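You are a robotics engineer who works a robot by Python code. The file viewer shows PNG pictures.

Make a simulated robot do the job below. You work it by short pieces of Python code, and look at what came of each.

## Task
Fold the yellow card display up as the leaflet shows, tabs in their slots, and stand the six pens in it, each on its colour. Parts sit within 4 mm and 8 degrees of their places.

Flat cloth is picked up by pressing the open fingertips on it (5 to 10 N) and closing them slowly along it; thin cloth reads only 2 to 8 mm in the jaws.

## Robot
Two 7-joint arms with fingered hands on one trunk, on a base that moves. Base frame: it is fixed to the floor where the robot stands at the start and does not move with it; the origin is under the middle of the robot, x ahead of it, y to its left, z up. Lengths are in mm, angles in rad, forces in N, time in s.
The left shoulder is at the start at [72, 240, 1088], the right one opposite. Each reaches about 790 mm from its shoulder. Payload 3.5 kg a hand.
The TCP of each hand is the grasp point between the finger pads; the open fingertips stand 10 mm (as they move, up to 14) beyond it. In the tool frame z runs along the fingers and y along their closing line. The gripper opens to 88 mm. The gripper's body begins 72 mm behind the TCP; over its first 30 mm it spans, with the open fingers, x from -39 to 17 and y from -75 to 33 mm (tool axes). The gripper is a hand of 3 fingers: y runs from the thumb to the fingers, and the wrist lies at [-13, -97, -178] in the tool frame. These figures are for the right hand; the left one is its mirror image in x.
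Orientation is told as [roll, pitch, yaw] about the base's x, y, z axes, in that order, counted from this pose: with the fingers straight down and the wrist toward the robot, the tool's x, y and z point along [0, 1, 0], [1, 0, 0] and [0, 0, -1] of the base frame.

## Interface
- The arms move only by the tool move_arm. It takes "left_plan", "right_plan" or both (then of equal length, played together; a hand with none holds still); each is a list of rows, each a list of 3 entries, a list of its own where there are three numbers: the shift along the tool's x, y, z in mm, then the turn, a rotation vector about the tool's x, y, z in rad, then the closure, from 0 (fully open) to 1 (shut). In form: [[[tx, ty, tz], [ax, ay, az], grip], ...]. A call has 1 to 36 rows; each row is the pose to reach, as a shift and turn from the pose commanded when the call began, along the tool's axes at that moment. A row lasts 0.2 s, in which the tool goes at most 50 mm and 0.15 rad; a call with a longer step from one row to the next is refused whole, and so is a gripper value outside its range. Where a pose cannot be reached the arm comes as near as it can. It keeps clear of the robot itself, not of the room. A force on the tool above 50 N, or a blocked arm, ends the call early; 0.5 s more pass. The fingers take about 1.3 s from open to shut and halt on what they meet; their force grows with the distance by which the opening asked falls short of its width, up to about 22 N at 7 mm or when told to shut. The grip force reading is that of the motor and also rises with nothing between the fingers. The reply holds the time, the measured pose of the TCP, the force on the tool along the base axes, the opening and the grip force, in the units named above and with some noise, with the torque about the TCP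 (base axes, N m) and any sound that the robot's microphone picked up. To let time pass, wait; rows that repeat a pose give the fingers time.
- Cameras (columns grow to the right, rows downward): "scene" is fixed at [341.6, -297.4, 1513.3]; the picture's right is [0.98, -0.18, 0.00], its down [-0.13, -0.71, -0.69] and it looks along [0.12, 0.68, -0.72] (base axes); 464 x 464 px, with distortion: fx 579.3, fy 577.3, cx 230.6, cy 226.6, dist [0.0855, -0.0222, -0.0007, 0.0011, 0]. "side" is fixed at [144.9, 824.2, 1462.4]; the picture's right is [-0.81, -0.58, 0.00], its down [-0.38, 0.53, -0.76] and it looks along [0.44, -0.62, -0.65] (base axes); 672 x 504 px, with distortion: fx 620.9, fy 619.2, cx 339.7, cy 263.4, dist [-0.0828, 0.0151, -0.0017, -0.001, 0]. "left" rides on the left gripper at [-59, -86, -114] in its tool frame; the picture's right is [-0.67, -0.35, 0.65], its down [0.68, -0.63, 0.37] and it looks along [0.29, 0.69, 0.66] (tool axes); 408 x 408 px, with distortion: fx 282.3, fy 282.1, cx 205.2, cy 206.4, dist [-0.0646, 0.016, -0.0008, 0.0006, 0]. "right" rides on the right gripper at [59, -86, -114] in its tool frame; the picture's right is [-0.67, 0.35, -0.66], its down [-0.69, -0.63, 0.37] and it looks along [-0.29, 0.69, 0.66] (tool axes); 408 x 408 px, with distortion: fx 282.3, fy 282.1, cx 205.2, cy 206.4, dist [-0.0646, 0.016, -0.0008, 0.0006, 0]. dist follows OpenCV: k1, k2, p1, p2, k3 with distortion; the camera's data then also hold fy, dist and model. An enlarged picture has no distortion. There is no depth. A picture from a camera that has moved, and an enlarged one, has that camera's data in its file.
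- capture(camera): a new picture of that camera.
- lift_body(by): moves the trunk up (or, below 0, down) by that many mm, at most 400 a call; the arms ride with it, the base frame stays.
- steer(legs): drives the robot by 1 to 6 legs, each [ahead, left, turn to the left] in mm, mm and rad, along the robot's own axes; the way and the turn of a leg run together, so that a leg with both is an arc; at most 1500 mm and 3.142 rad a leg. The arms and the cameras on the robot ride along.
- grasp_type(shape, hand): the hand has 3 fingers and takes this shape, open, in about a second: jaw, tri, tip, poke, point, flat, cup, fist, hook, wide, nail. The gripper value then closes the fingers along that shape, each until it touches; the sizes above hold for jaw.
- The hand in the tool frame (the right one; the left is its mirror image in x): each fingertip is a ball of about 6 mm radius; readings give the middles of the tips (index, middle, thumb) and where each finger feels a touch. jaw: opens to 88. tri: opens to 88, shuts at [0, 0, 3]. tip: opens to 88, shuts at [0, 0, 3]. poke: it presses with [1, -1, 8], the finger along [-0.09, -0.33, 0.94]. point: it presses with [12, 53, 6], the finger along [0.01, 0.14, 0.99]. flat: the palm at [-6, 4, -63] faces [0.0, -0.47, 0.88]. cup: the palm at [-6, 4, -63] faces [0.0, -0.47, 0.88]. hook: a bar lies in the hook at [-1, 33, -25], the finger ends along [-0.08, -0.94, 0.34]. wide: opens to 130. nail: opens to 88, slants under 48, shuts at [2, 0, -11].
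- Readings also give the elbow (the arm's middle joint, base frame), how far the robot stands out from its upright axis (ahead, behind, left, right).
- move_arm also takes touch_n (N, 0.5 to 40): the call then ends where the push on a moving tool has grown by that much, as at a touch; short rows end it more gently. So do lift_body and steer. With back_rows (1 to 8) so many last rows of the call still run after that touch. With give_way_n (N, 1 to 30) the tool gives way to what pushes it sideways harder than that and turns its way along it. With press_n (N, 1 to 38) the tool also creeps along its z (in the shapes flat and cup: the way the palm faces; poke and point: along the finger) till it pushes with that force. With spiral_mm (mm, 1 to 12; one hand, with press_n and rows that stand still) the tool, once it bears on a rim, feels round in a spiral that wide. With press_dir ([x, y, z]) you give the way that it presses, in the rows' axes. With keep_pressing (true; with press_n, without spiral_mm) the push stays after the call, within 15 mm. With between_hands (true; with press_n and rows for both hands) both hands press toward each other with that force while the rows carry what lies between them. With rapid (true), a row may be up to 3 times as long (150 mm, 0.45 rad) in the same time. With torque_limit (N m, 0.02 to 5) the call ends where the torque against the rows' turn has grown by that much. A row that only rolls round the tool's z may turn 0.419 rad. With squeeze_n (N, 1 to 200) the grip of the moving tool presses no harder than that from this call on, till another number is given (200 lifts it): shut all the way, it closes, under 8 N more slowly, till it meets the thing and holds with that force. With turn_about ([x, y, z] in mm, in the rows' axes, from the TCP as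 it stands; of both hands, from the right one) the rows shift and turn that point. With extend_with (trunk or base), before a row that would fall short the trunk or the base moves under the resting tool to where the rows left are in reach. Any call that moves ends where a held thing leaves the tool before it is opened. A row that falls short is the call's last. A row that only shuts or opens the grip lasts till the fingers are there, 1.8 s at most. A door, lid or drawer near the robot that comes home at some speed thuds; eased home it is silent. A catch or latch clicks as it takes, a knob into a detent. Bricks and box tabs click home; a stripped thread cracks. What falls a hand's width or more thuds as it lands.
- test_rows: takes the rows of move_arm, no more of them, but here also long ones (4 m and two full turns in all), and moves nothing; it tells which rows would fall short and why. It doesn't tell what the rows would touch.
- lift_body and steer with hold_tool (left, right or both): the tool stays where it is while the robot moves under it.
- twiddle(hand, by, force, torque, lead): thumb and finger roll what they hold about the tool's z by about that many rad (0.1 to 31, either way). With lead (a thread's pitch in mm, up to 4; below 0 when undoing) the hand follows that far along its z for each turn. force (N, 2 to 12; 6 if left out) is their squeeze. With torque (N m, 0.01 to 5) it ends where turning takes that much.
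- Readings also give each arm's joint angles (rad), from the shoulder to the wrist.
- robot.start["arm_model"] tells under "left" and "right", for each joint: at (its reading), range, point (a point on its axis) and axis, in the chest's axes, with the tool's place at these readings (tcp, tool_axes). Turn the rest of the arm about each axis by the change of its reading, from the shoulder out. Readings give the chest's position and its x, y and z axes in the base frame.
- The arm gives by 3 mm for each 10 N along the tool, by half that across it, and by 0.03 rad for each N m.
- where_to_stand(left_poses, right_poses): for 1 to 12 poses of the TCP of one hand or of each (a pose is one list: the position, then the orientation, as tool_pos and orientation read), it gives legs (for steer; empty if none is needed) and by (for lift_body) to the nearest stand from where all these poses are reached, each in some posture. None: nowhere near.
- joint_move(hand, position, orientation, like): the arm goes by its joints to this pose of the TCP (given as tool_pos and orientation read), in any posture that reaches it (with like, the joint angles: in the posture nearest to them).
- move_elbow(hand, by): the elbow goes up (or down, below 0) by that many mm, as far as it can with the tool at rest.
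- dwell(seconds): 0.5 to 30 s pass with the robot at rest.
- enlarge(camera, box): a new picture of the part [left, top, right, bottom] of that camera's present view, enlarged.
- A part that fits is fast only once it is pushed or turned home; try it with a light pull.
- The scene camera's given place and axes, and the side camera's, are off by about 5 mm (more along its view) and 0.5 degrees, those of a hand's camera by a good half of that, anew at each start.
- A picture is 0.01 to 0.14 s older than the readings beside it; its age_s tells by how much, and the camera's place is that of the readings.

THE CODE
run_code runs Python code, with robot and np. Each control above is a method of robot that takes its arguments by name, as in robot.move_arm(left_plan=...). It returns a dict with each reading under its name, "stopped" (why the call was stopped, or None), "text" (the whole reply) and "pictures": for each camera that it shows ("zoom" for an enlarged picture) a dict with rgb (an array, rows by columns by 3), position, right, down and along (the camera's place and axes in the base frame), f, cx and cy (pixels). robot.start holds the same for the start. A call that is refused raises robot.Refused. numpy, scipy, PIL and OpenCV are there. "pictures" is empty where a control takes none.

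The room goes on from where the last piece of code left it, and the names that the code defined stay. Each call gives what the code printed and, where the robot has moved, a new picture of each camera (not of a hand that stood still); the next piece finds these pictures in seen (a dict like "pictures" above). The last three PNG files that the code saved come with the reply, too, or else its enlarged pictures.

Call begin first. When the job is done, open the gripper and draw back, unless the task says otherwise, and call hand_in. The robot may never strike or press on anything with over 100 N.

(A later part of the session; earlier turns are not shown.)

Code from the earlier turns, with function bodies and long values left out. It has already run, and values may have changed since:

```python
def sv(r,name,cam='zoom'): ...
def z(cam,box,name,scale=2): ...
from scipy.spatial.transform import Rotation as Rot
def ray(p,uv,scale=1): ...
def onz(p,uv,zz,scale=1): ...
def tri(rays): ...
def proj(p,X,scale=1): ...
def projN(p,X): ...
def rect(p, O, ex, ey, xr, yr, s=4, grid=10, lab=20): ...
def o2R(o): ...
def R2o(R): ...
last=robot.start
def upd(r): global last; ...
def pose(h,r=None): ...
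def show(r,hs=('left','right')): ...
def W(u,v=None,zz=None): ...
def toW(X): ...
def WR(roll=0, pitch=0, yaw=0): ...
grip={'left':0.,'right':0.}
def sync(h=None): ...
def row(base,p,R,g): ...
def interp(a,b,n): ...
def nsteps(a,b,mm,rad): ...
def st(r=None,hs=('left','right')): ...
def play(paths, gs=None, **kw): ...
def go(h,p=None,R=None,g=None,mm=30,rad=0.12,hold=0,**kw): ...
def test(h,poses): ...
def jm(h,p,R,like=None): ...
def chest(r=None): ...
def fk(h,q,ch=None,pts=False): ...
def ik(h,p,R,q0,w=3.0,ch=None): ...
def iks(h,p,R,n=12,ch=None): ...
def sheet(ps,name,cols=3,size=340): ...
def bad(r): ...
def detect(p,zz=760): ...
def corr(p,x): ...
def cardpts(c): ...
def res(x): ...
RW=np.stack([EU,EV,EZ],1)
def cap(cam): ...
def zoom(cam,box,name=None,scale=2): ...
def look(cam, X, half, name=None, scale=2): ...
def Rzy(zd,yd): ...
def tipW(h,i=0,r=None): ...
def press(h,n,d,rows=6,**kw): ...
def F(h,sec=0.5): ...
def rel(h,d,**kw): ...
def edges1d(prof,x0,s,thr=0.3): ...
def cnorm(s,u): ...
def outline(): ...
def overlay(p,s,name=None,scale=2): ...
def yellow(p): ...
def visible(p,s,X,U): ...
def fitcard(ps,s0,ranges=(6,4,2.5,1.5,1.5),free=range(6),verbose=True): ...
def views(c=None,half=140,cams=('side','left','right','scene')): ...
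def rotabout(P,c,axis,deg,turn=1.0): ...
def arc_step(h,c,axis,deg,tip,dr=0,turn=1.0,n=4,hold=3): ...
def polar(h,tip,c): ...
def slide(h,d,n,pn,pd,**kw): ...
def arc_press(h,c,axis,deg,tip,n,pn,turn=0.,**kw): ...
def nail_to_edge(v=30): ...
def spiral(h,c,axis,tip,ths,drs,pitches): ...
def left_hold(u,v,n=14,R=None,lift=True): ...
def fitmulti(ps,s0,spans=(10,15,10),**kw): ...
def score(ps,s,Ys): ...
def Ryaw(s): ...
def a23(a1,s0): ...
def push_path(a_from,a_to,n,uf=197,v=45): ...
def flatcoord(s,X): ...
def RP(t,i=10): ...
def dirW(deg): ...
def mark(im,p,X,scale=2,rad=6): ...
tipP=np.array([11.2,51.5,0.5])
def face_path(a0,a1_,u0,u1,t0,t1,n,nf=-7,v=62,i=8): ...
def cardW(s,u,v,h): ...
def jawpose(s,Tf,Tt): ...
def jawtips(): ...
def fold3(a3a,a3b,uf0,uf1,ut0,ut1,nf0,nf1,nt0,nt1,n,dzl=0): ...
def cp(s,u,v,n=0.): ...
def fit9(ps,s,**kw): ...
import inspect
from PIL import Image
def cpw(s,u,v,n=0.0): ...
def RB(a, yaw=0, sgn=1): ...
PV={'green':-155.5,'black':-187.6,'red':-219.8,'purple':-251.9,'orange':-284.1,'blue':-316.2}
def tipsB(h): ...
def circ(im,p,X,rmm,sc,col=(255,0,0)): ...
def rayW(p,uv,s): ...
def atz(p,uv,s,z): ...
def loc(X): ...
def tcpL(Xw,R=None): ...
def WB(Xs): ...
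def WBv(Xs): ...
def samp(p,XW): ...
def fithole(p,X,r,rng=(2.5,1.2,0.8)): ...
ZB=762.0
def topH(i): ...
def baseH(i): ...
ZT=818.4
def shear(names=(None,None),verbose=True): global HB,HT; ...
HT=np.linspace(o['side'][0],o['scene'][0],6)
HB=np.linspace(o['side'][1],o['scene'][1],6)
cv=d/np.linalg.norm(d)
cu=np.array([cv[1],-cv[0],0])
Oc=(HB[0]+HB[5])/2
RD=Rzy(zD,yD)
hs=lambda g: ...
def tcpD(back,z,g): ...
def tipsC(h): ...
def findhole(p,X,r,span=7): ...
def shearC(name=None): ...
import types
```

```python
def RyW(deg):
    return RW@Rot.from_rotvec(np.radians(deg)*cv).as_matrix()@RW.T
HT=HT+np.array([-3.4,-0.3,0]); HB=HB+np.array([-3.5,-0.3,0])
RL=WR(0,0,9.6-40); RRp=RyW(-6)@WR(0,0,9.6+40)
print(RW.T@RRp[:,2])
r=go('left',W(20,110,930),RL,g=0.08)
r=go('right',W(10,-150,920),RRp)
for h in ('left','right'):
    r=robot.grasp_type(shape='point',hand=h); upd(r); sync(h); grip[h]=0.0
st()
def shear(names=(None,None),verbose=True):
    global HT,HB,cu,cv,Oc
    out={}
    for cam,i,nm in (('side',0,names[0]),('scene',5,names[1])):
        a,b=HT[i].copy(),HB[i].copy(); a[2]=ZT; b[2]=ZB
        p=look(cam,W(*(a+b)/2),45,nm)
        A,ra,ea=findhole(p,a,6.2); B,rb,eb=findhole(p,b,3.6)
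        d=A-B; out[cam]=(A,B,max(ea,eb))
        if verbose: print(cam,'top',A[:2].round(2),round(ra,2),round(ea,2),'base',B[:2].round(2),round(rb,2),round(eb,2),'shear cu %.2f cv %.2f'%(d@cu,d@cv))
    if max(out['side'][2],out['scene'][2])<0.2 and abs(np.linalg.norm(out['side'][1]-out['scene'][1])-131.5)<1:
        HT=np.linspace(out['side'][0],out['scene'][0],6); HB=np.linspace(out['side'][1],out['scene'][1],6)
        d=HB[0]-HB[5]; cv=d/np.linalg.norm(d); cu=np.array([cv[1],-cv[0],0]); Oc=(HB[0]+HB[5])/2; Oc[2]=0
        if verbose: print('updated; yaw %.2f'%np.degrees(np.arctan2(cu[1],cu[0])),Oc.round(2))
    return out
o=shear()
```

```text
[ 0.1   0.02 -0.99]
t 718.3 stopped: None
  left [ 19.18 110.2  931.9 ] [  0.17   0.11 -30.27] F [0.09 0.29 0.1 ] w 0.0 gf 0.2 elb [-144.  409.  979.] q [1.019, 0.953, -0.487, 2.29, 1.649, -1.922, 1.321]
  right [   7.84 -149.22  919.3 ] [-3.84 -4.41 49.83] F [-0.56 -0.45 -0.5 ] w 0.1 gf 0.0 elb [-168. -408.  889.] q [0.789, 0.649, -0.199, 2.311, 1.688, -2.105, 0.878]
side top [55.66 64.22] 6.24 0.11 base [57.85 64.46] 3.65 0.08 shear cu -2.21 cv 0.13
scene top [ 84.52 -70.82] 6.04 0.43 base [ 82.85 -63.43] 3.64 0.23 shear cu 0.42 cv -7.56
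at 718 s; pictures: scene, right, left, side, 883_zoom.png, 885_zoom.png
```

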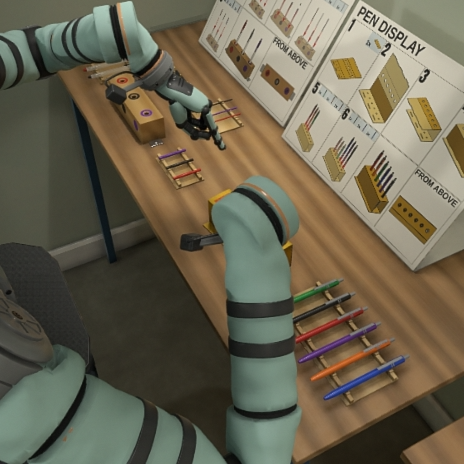

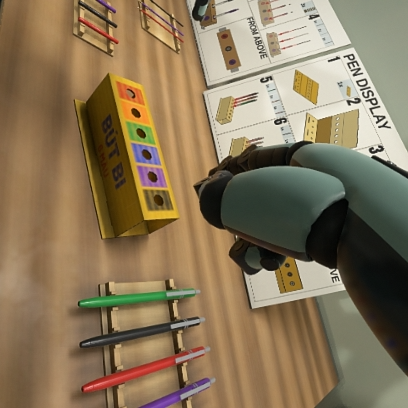

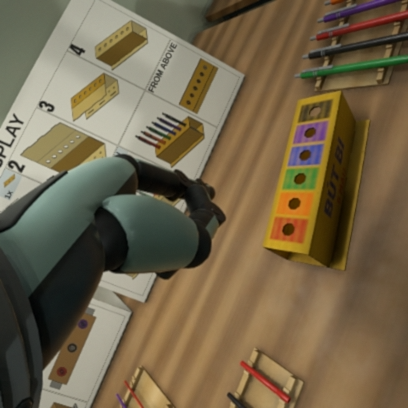

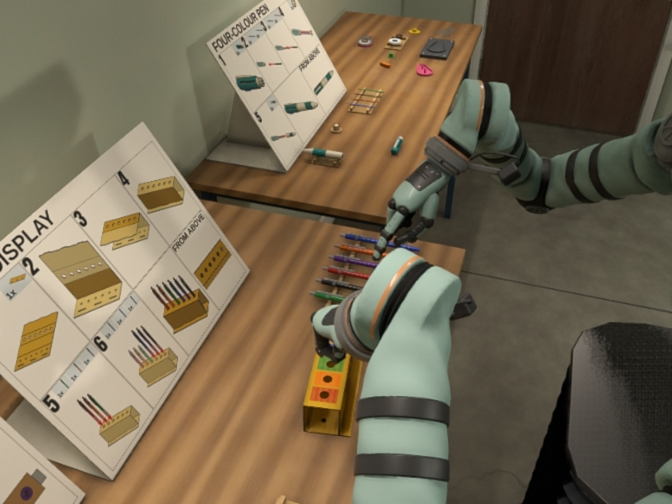

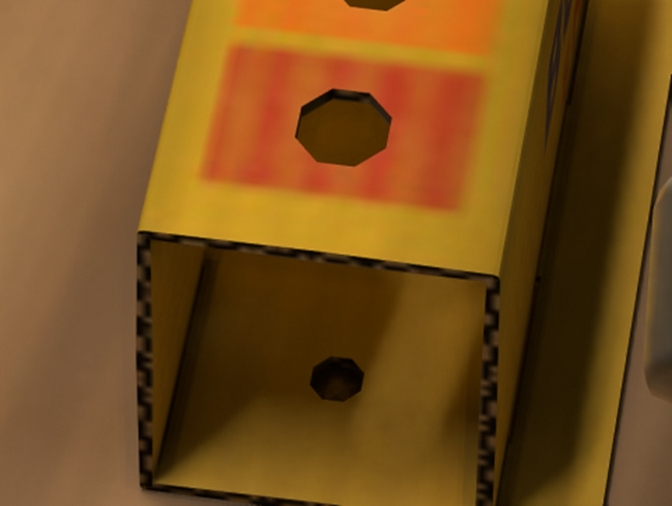

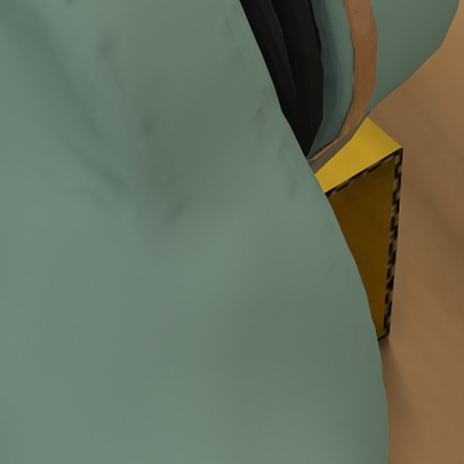

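```python
def setH(t0,b0,t5,b5):
    global HT,HB,cu,cv,Oc
    HT=np.linspace(np.r_[t0[:2],ZT],np.r_[t5[:2],ZT],6); HB=np.linspace(np.r_[b0[:2],ZB],np.r_[b5[:2],ZB],6)
    d=HB[0]-HB[5]; cv=d/np.linalg.norm(d); cu=np.array([cv[1],-cv[0],0]); Oc=(HB[0]+HB[5])/2; Oc[2]=0
    print('yaw %.2f'%np.degrees(np.arctan2(cu[1],cu[0])),Oc.round(2),np.linalg.norm(d).round(2))
setH([55.66,64.22],[57.85,64.46],[77.29,-65.7],[79.63,-65.2])
def Cp(a,b,z): return Oc+cu*a+cv*b+np.array([0,0,z])
def tcpR(Xw): return W(*Xw)-RRp@np.array(tipP)
r=go('right',tcpR(Cp(-45,-40,850)),RRp)
r=go('right',tcpR(Cp(-36,-40,778)),RRp,mm=15,hold=2); st(hs=('right',)); tipsC('right')
pS=look('side',W(*Cp(-30,-40,785)),55,'a.png'); pR=look('right',W(*Cp(-30,-40,775)),55,'b.png'); pL=look('left',W(*Cp(-30,-40,775)),55,'c.png')
```

```text
yaw 9.54 [68.74 -0.37  0.  ] 131.48
t 721.0 stopped: None
  right [ 15.3  -94.48 774.  ] [-3.9  -4.35 49.83] F [-0.23 -0.12  0.03] w 80.5 gf 0.0 elb [-246. -348.  806.] q [0.508, 0.368, -0.394, 2.11, 1.058, -1.719, 0.422]
  >> right joints allow a turn about the tool's z of: [1.047, -4.712]
   tip 0 -35.1 -41.5 777.4
   tip 1 -73.3 -94.5 821.7
   tip 2 -59.2 -57.3 797.9
at 721 s; pictures: scene, right, side, a.png, b.png, c.png
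```

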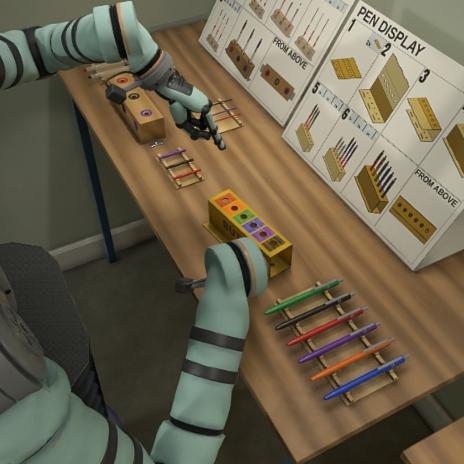

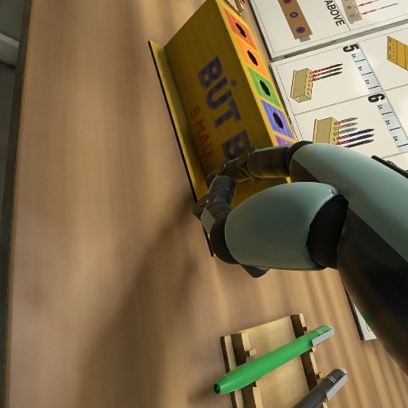

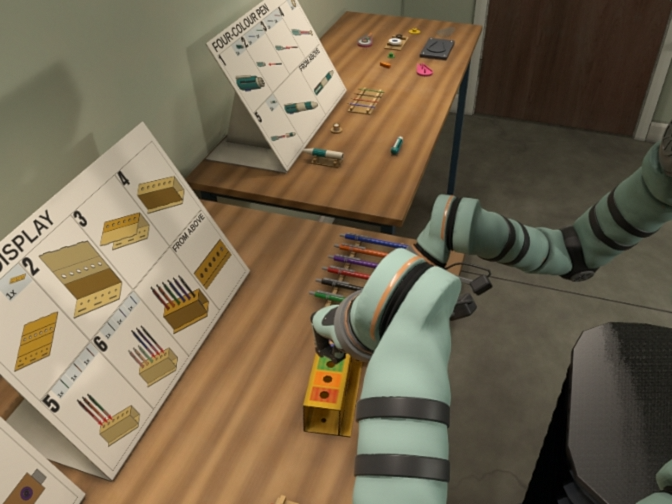

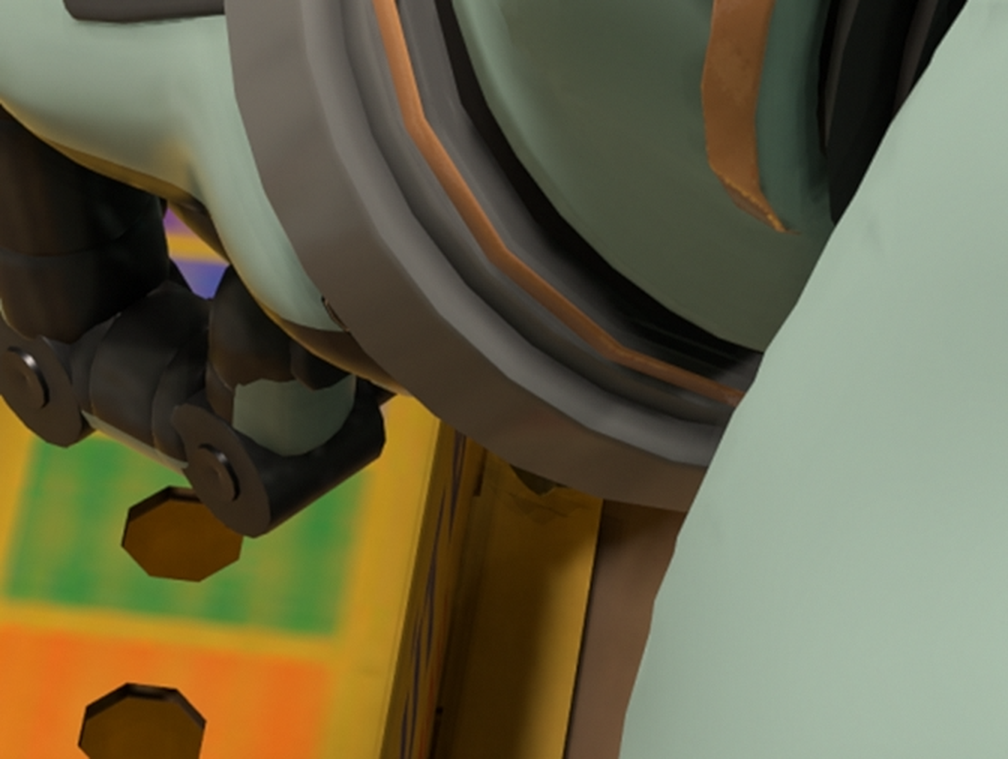

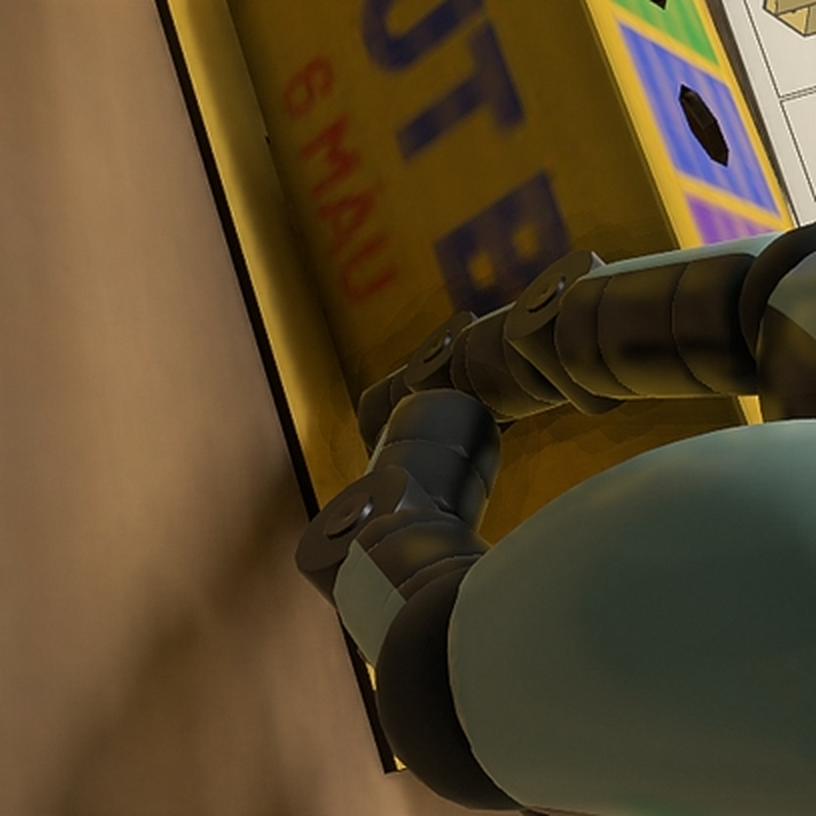

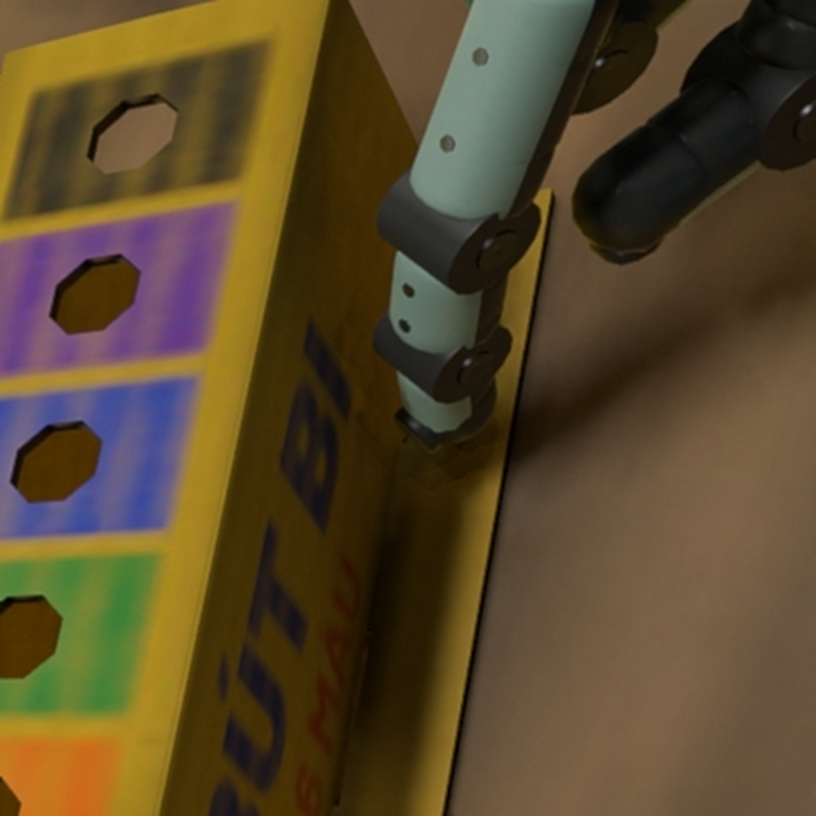

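```python
r=rel('right',[0,0,-7],mm=3)
r=press('right',13,[0,0,-1],rows=12,keep_pressing=True); st(hs=('right',)); tipsC('right')
def shearS(name=None):
    a,b=HT[0].copy(),HB[0].copy()
    p=look('side',W(*(a+b)/2),45,name)
    A,ra,ea=findhole(p,a,6.2); B,rb,eb=findhole(p,b,3.6); d=A-B
    print('side top',A[:2].round(2),round(ra,2),round(ea,2),'base',B[:2].round(2),round(rb,2),round(eb,2),'shear cu %.2f cv %.2f'%(d@cu,d@cv))
    return d@cu
shearS()
r=go('left',tcpL(Cp(-17,0,860)),RL)
r=go('left',tcpL(Cp(-17,0,830)),RL,mm=10,hold=2); print(tipW('left',0)); tipsC('left')
st()
shearS('a.png')
```

```text
t 724.8 stopped: None
  right [ 15.42 -93.47 761.3 ] [-3.55 -5.84 49.66] F [-0.89 -2.68 10.5 ] w 0.0 gf 0.0 elb [-256. -348.  806.] q [0.471, 0.368, -0.398, 2.087, 1.012, -1.621, 0.356]
  >> right_still pressing with: 13
  >> right_touch: [[13.9, 55.9, 3.5], -, -]
  >> right joints allow a turn about the tool's z of: [1.047, -4.712]
   tip 0 -35.0 -38.9 767.4
   tip 1 -73.8 -94.6 808.6
   tip 2 -59.2 -56.9 785.9
side top [55.79 64.72] 6.24 0.11 base [58.17 65.01] 3.65 0.07 shear cu -2.39 cv 0.11
[ 47.15  -2.52 827.17]
   tip 0 -21.6 1.5 827.2
   tip 1 -50.7 52.2 876.5
   tip 2 -42.2 13.4 851.6
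t 727.9 stopped: None
  left [ 10.18  32.02 828.6 ] [ -0.11  -0.06 -30.61] F [0.64 0.12 0.1 ] w 0.0 gf 0.0 elb [-151.  350.  904.] q [0.908, 0.668, -0.749, 2.197, 1.194, -1.843, 1.323]
  right [ 16.51 -92.35 760.9 ] [-3.67 -5.96 49.49] F [ 1.88  0.95 13.3 ] w 0.0 gf 0.0 elb [-256. -349.  807.] q [0.469, 0.367, -0.401, 2.086, 1.007, -1.618, 0.358]
  >> right_still pressing with: 13
  >> right_touch: [[14.5, 55.9, 3.5], -, -]
  >> left joints allow a turn about the tool's z of: [5.236, -0.698]
side top [55.69 64.64] 6.23 0.1 base [58.06 64.93] 3.65 0.09 shear cu -2.39 cv 0.11
at 728 s; pictures: scene, right, left, side, a.png
```

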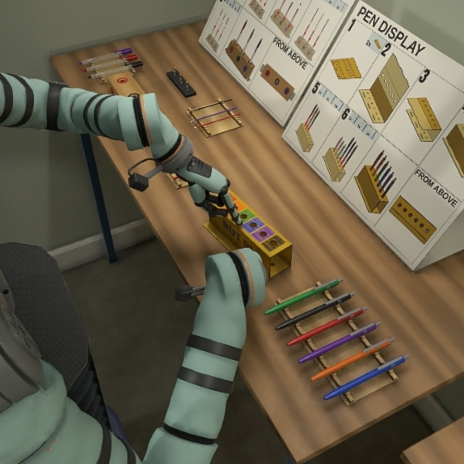

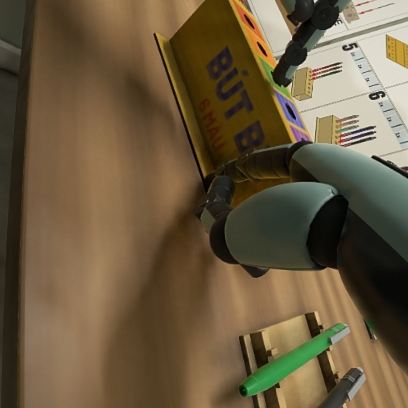

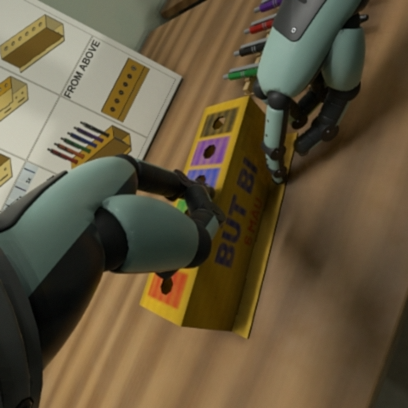

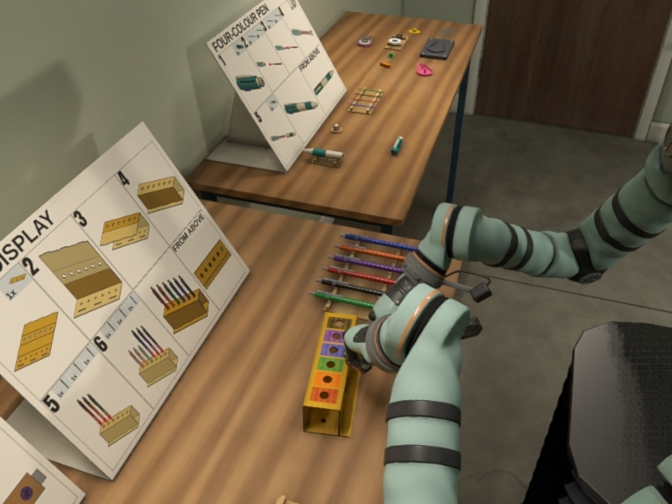

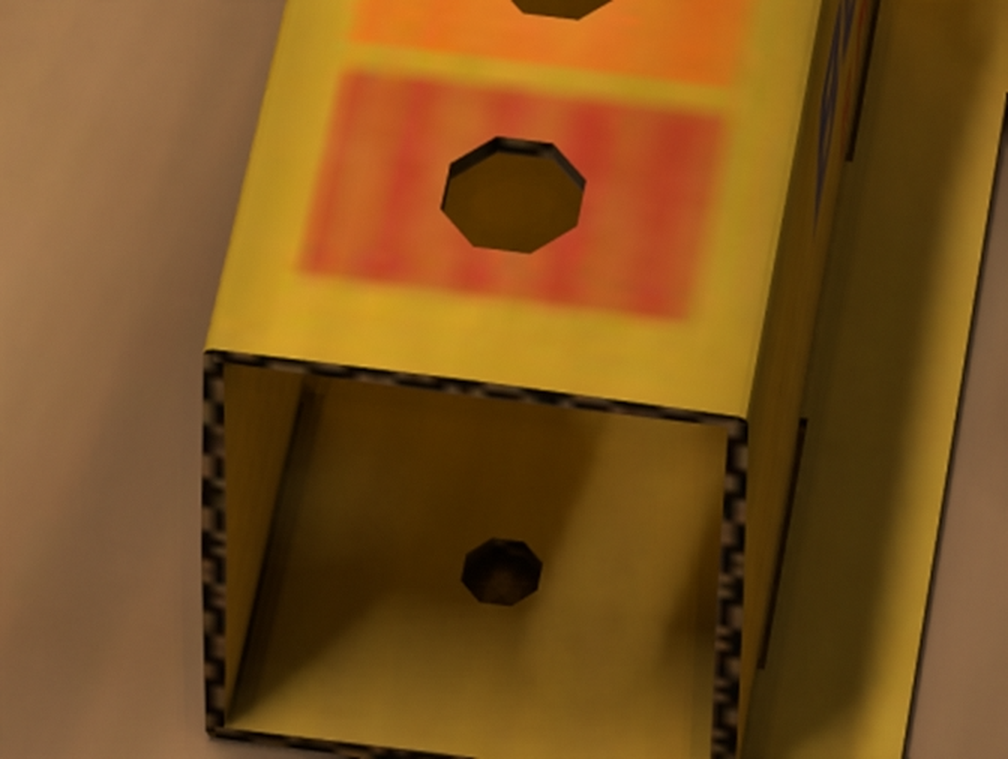

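```python
r=rel('left',cu*4+[0,0,-1],mm=2)
r=press('left',13,[0,0,-1],rows=12); st(); tipsC('left'); shearS()
for k in range(3):
    r=slide('left',cu*2,5,13,[0,0,-1]); 
    print('FL',(RW.T@np.array(last['left_contact_force'])).round(1),'FR',(RW.T@np.array(last['right_contact_force'])).round(1),r['stopped'],[x for x in r if 'sound' in x or 'heard' in x]); print((tipW('left',0)-Oc)@cu)
    s=shearS('a.png')
    if s>0.3 or r['stopped']: break
st()
```

```text
t 731.7 stopped: None
  left [ 13.24  33.04 820.  ] [ -0.4   -1.78 -30.67] F [-2.79  2.37  9.85] w 0.0 gf 0.0 elb [-157.  353.  895.] q [0.871, 0.668, -0.745, 2.178, 1.122, -1.765, 1.262]
  right [ 16.29 -92.07 761.2 ] [-3.67 -5.96 49.37] F [ 3.59  1.   12.85] w 0.0 gf 0.1 elb [-256. -349.  807.] q [0.471, 0.365, -0.4, 2.08, 1.005, -1.616, 0.356]
  >> left_touch: [[-12.0, 56.0, 3.6], -, -]
  >> right_still pressing with: 13
  >> right_touch: [[13.7, 55.1, 3.8], -, -]
  >> left joints allow a turn about the tool's z of: [5.061, -0.698]
   tip 0 -16.9 -0.5 821.4
   tip 1 -48.4 53.8 867.6
   tip 2 -39.5 14.4 843.8
side top [55.87 64.61] 6.24 0.11 base [58.09 64.86] 3.64 0.09 shear cu -2.24 cv 0.12
FL [-3.9  2.6 13.9] FR [ 4.2  1.4 13.4] None []
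-14.268515734043579
side top [55.87 64.6 ] 6.23 0.11 base [58.09 64.86] 3.65 0.09 shear cu -2.23 cv 0.12
FL [-4.5 -0.9 12.1] FR [ 2.9  1.9 12.8] None []
-13.660784967002103
side top [55.91 64.63] 6.24 0.1 base [58.11 64.88] 3.65 0.09 shear cu -2.20 cv 0.12
FL [-7.4  0.7 10.3] FR [ 3.7  1.8 12.8] None []
-13.421476565288147
side top [56.02 64.64] 6.24 0.11 base [58.16 64.88] 3.65 0.06 shear cu -2.15 cv 0.12
t 736.1 stopped: None
  left [ 18.84  33.13 821.2 ] [ -0.57  -1.49 -31.18] F [-7.44  0.71 10.3 ] w 80.8 gf 0.0 elb [-154.  353.  900.] q [0.881, 0.668, -0.742, 2.161, 1.133, -1.751, 1.239]
  right [ 16.2  -92.99 760.8 ] [-3.61 -5.9  49.55] F [ 3.74  1.85 12.8 ] w 0.0 gf 0.0 elb [-256. -346.  807.] q [0.473, 0.365, -0.401, 2.079, 1.007, -1.618, 0.358]
  >> left_touch: [[-11.5, 55.5, 4.0], -, -]
  >> right_still pressing with: 13
  >> right_touch: [[13.7, 54.9, 4.3], -, -]
  >> left joints allow a turn about the tool's z of: [5.061, -0.698]
at 736 s; pictures: scene, left, side, a.png
```

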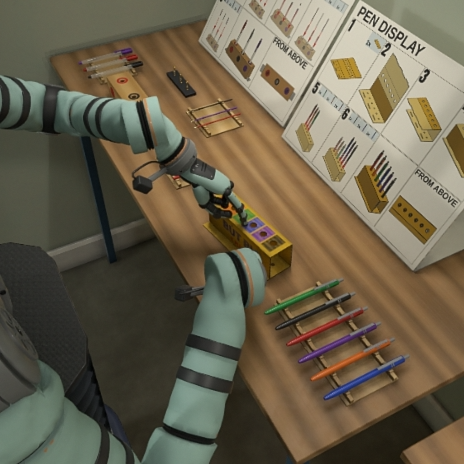

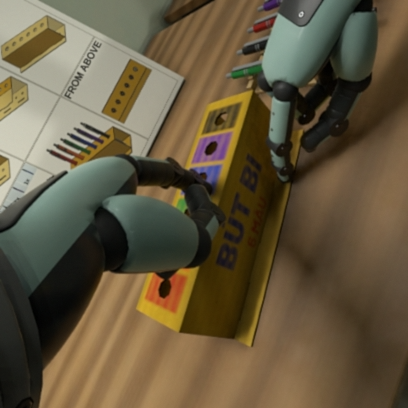

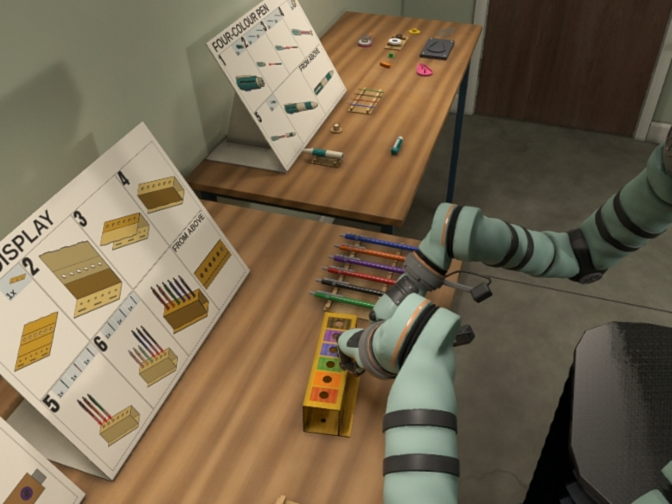

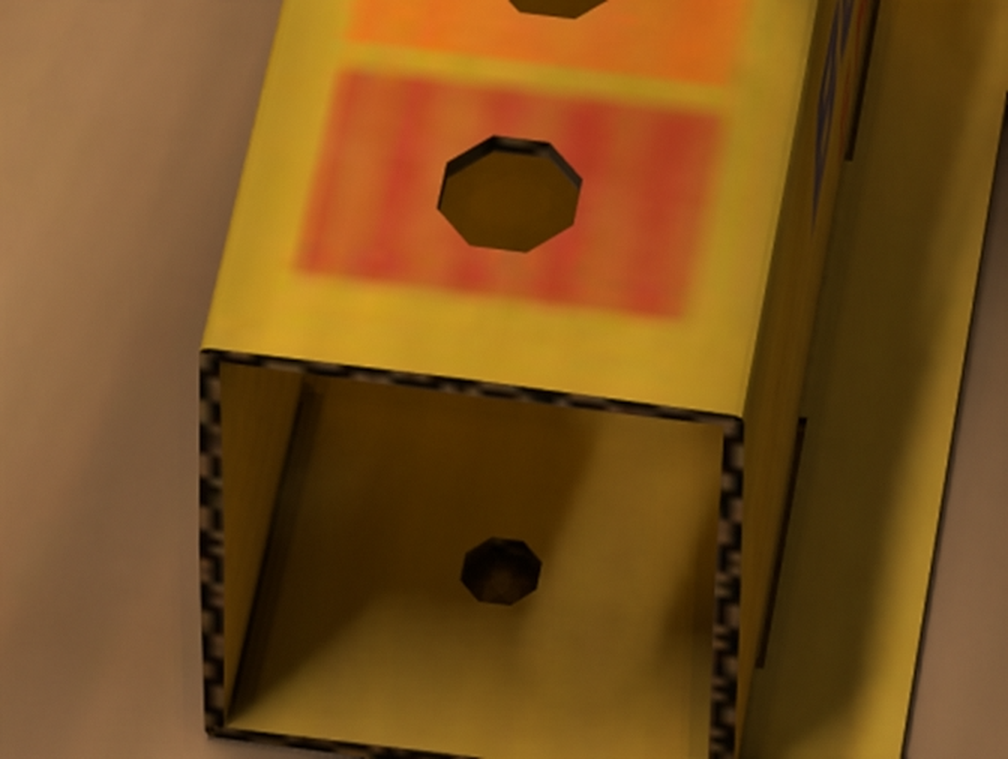

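```python
r=slide('left',-cu*5,6,10,[0,0,-1]); print('FL',(RW.T@np.array(last['left_contact_force'])).round(1))
r=rel('left',[0,0,12],mm=2)
sync('left'); r=rel('left',[0,0,60])
sync('right'); r=rel('right',np.array([0,0,12])-cu*1.5,mm=2)
r=rel('right',np.array([0,0,60])-cu*20,mm=15)
r=go('right',W(10,-150,920),RRp)
r=go('left',W(-20,170,930),WR(0,0,-30))
for h in ('right',):
    r=robot.grasp_type(shape='jaw',hand=h); upd(r); sync(h); grip[h]=0.0
r=go('right',W(100,PV['red'],880),RB(-12),g=0.76,hold=2)
st(); o=shear()
```

```text
FL [-4.3  0.6 10.3]
!! off right 7.006784643309944
t 749.8 stopped: None
  left [-20.04 171.3  930.  ] [ -0.17   0.17 -30.15] F [ 0.   -0.02 -0.17] w 0.0 gf 0.2 elb [-213.  465.  989.] q [0.764, 1.161, -0.243, 2.433, 1.737, -1.805, 1.197]
  right [ 101.04 -218.8   879.3 ] [12.09 -0.11 89.77] F [ 0.31 -0.27 -0.19] w 19.6 gf 0.0 elb [-112. -388.  948.] q [1.07, 0.658, -0.227, 1.309, 2.389, -2.37, 0.007]
  >> right joints allow a turn about the tool's z of: [3.316, -0.524]
side top [49.76 56.8 ] 6.26 0.22 base [51.84 57.14] 3.65 0.07 shear cu -2.11 cv 0.02
scene top [ 71.6  -73.01] 6.21 0.11 base [ 73.93 -72.46] 3.6 0.08 shear cu -2.39 cv -0.15
at 750 s; pictures: scene, right, left, side, 929_zoom.png, 931_zoom.png
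```

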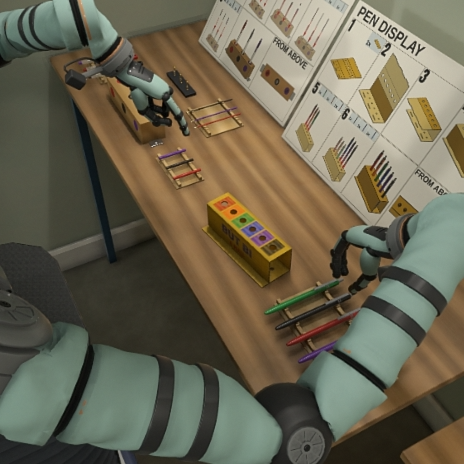

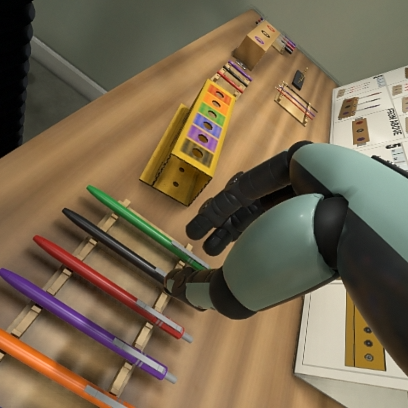

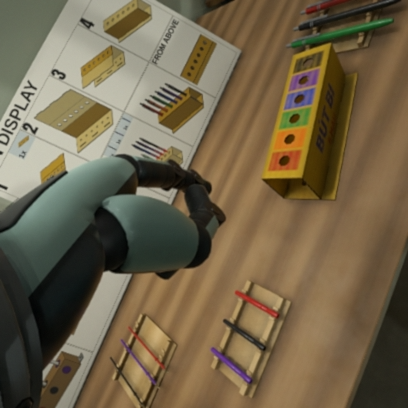

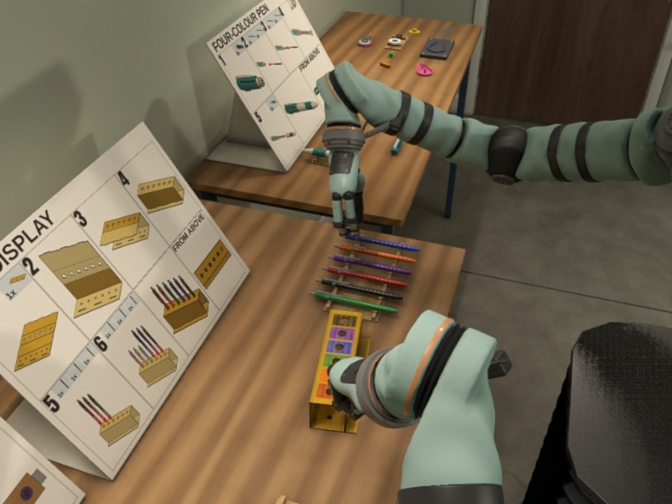

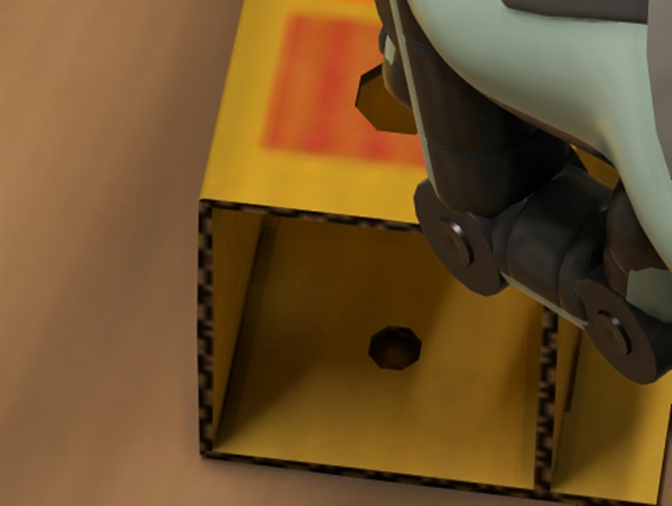

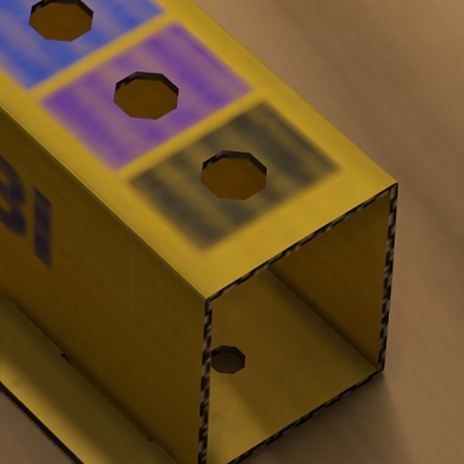

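```python
r=go('left',W(-70,270,930),WR(0,0,-30))
o=shear()
dK=np.array([-1,-2.3,-2.])
r=go('right',W(*(np.array([96,PV['red'],798])-dK)),RB(-12),g=0.76,hold=2); st(hs=('right',))
T=[W(*(tipW('right',i)+dK)) for i in range(3)]
print([toW(t).round(1) for t in T])
c=W(96,PV['red'],790)
PP={}
for cam,nm,sc in (('side','a.png',1.5),('scene','b.png',2),('right','c.png',2)):
    p=look(cam,c,40); PP[cam]=p
    im=Image.fromarray(p['rgb']); im=im.resize((int(im.width*sc),int(im.height*sc)),Image.LANCZOS)
    for t in T: circ(im,p,t,6,sc)
    im.save(nm)
```

```text
side top [49.76 56.9 ] 6.24 0.1 base [51.84 57.13] 3.64 0.08 shear cu -2.09 cv 0.12
scene top [ 71.59 -73.01] 6.21 0.11 base [ 73.92 -72.46] 3.61 0.08 shear cu -2.39 cv -0.15
updated; yaw 9.67 [62.88 -7.66  0.  ]
t 753.4 stopped: None
  right [  97.84 -215.36  799.5 ] [11.97 -0.11 89.77] F [ 0.07 -0.04 -0.26] w 19.6 gf 0.0 elb [-131. -366.  903.] q [0.948, 0.524, -0.143, 1.248, 2.154, -2.327, -0.18]
  >> right joints allow a turn about the tool's z of: [2.967, -0.698]
[array([  91.6, -200.2,  795.8]), array([ 104.9, -202. ,  793.4]), array([  96.3, -234.8,  795.4])]
at 753 s; pictures: scene, right, left, side, a.png, b.png, c.png
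```

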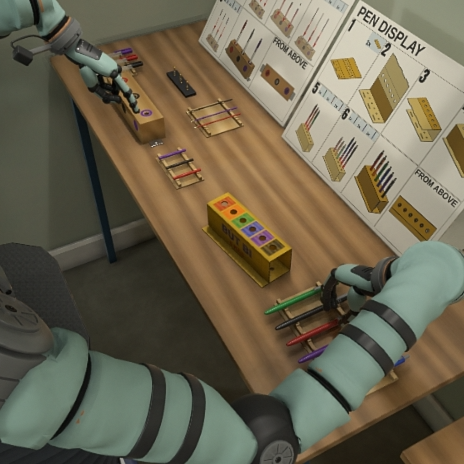

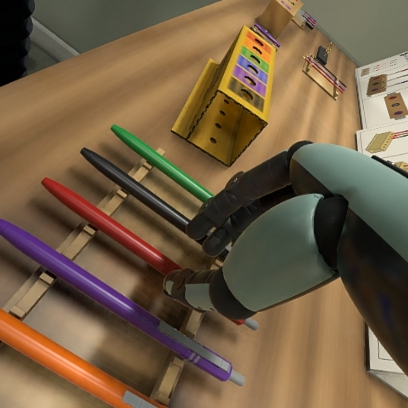

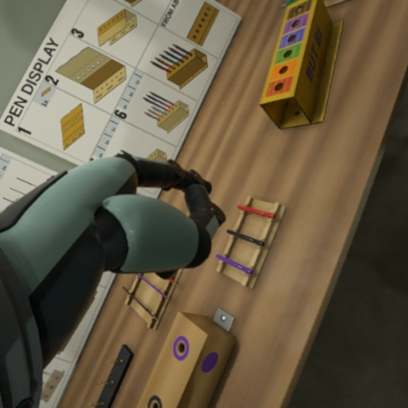

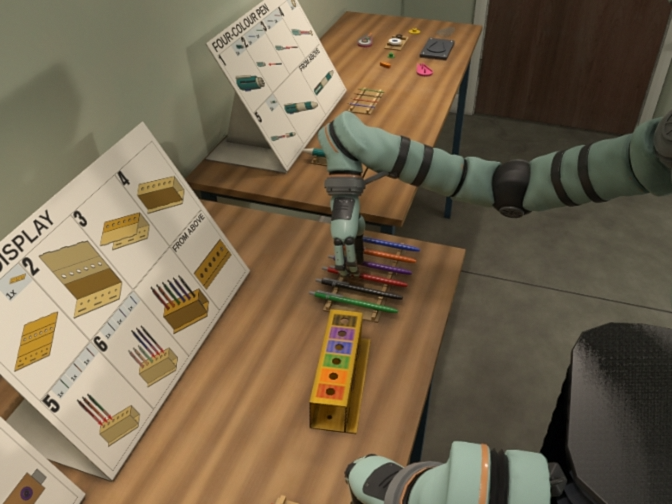

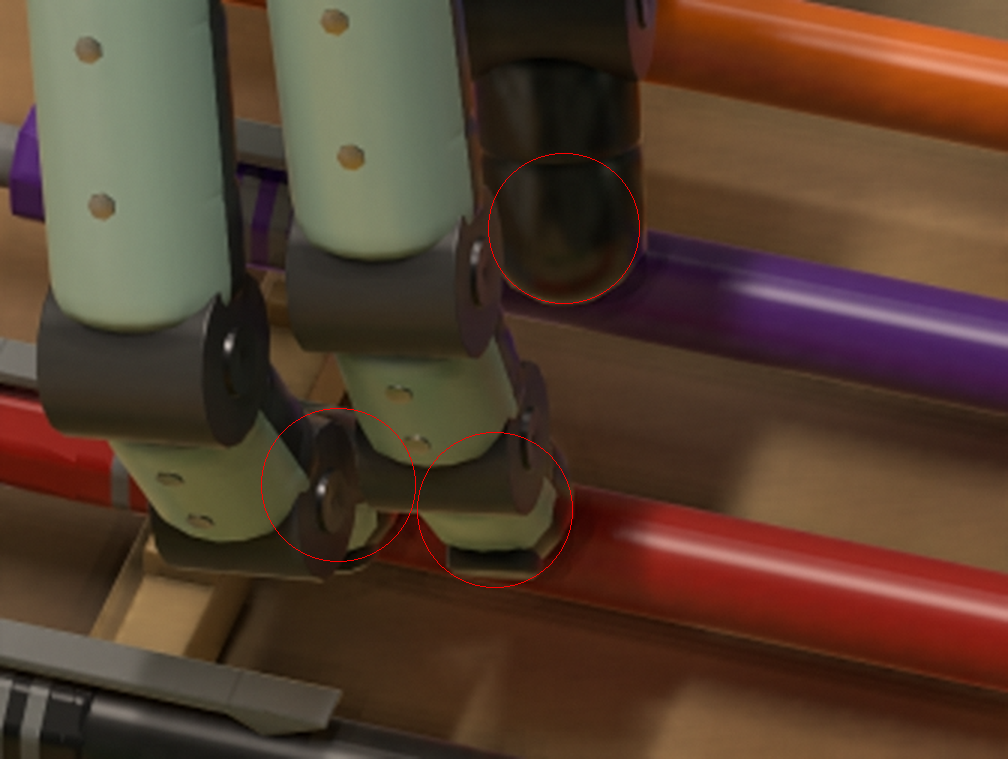

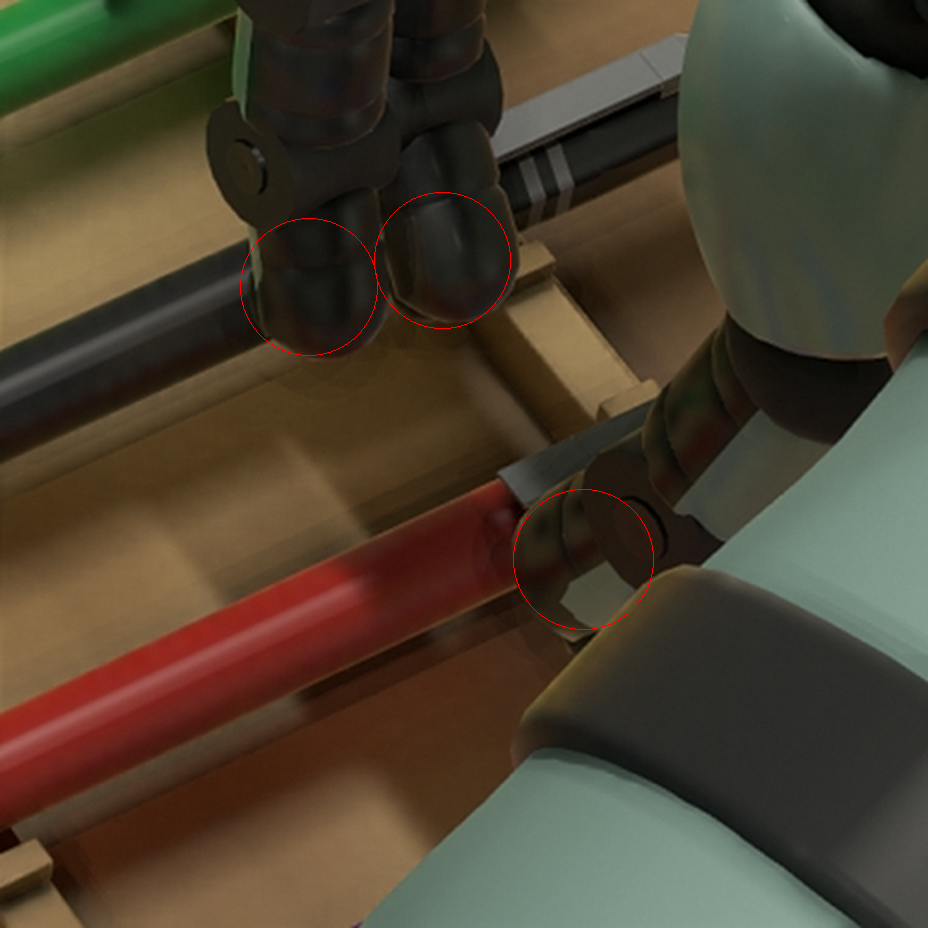

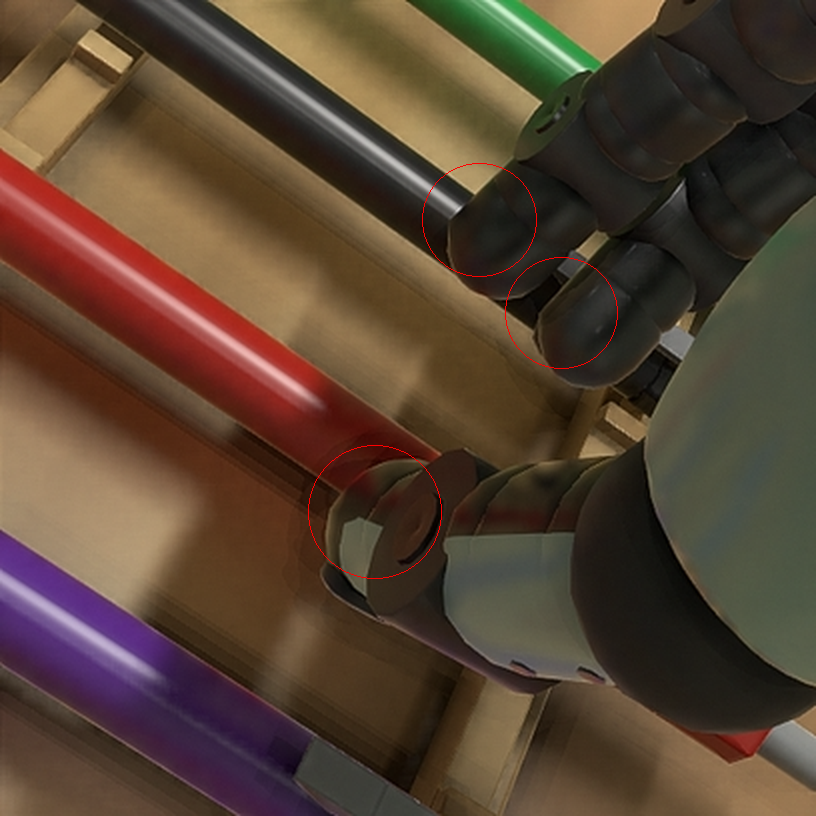

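```python
def tipsA(h='right',n=3):
    T=[]
    for k in range(n):
        if k: upd(robot.dwell(seconds=0.5))
        T.append([tipW(h,i) for i in range(3)])
    return np.mean(T,0)
r=go('right',W(*(np.array([96,PV['red']-1.5,790])-dK)),RB(-12),g=0.81,hold=2)
T=tipsA()+dK; print(T.round(1), 'centre v',((T[0,1]+T[1,1])/2+T[2,1])/2)
e=PV['red']-((T[0,1]+T[1,1])/2+T[2,1])/2; ez=776.4-1.0-T[2,2]
print(e,ez)
r=rel('right',[0,e,ez],mm=4,hold=2,touch_n=4); st(hs=('right',))
T=tipsA()+dK; print(T.round(1), 'centre v',((T[0,1]+T[1,1])/2+T[2,1])/2)
c=W(96,PV['red'],780)
for cam,nm,sc in (('side','a.png',1.5),('scene','b.png',2),('right','c.png',2)):
    p=look(cam,c,40,nm)
```

```text
[[  91.5 -205.   787.2]
 [ 105.6 -204.8  784. ]
 [  96.7 -234.4  786.9]] centre v -219.64429238787352
-0.1557076121264913 -11.483152510334662
t 756.2 stopped: None
  right [  98.43 -219.43  780.5 ] [11.97 -0.23 89.71] F [ 0.07 -0.97  1.66] w 16.7 gf 0.2 elb [-132. -363.  894.] q [0.923, 0.501, -0.126, 1.218, 2.098, -2.304, -0.244]
  >> right_touch: [-, [-9.3, 30.8, -3.1], -]
  >> right joints allow a turn about the tool's z of: [3.142, -0.873]
[[  91.6 -207.6  776.8]
 [ 105.4 -208.4  774.3]
 [  97.1 -236.   776.4]] centre v -221.98260600380922
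at 757 s; pictures: scene, right, side, a.png, b.png, c.png
```

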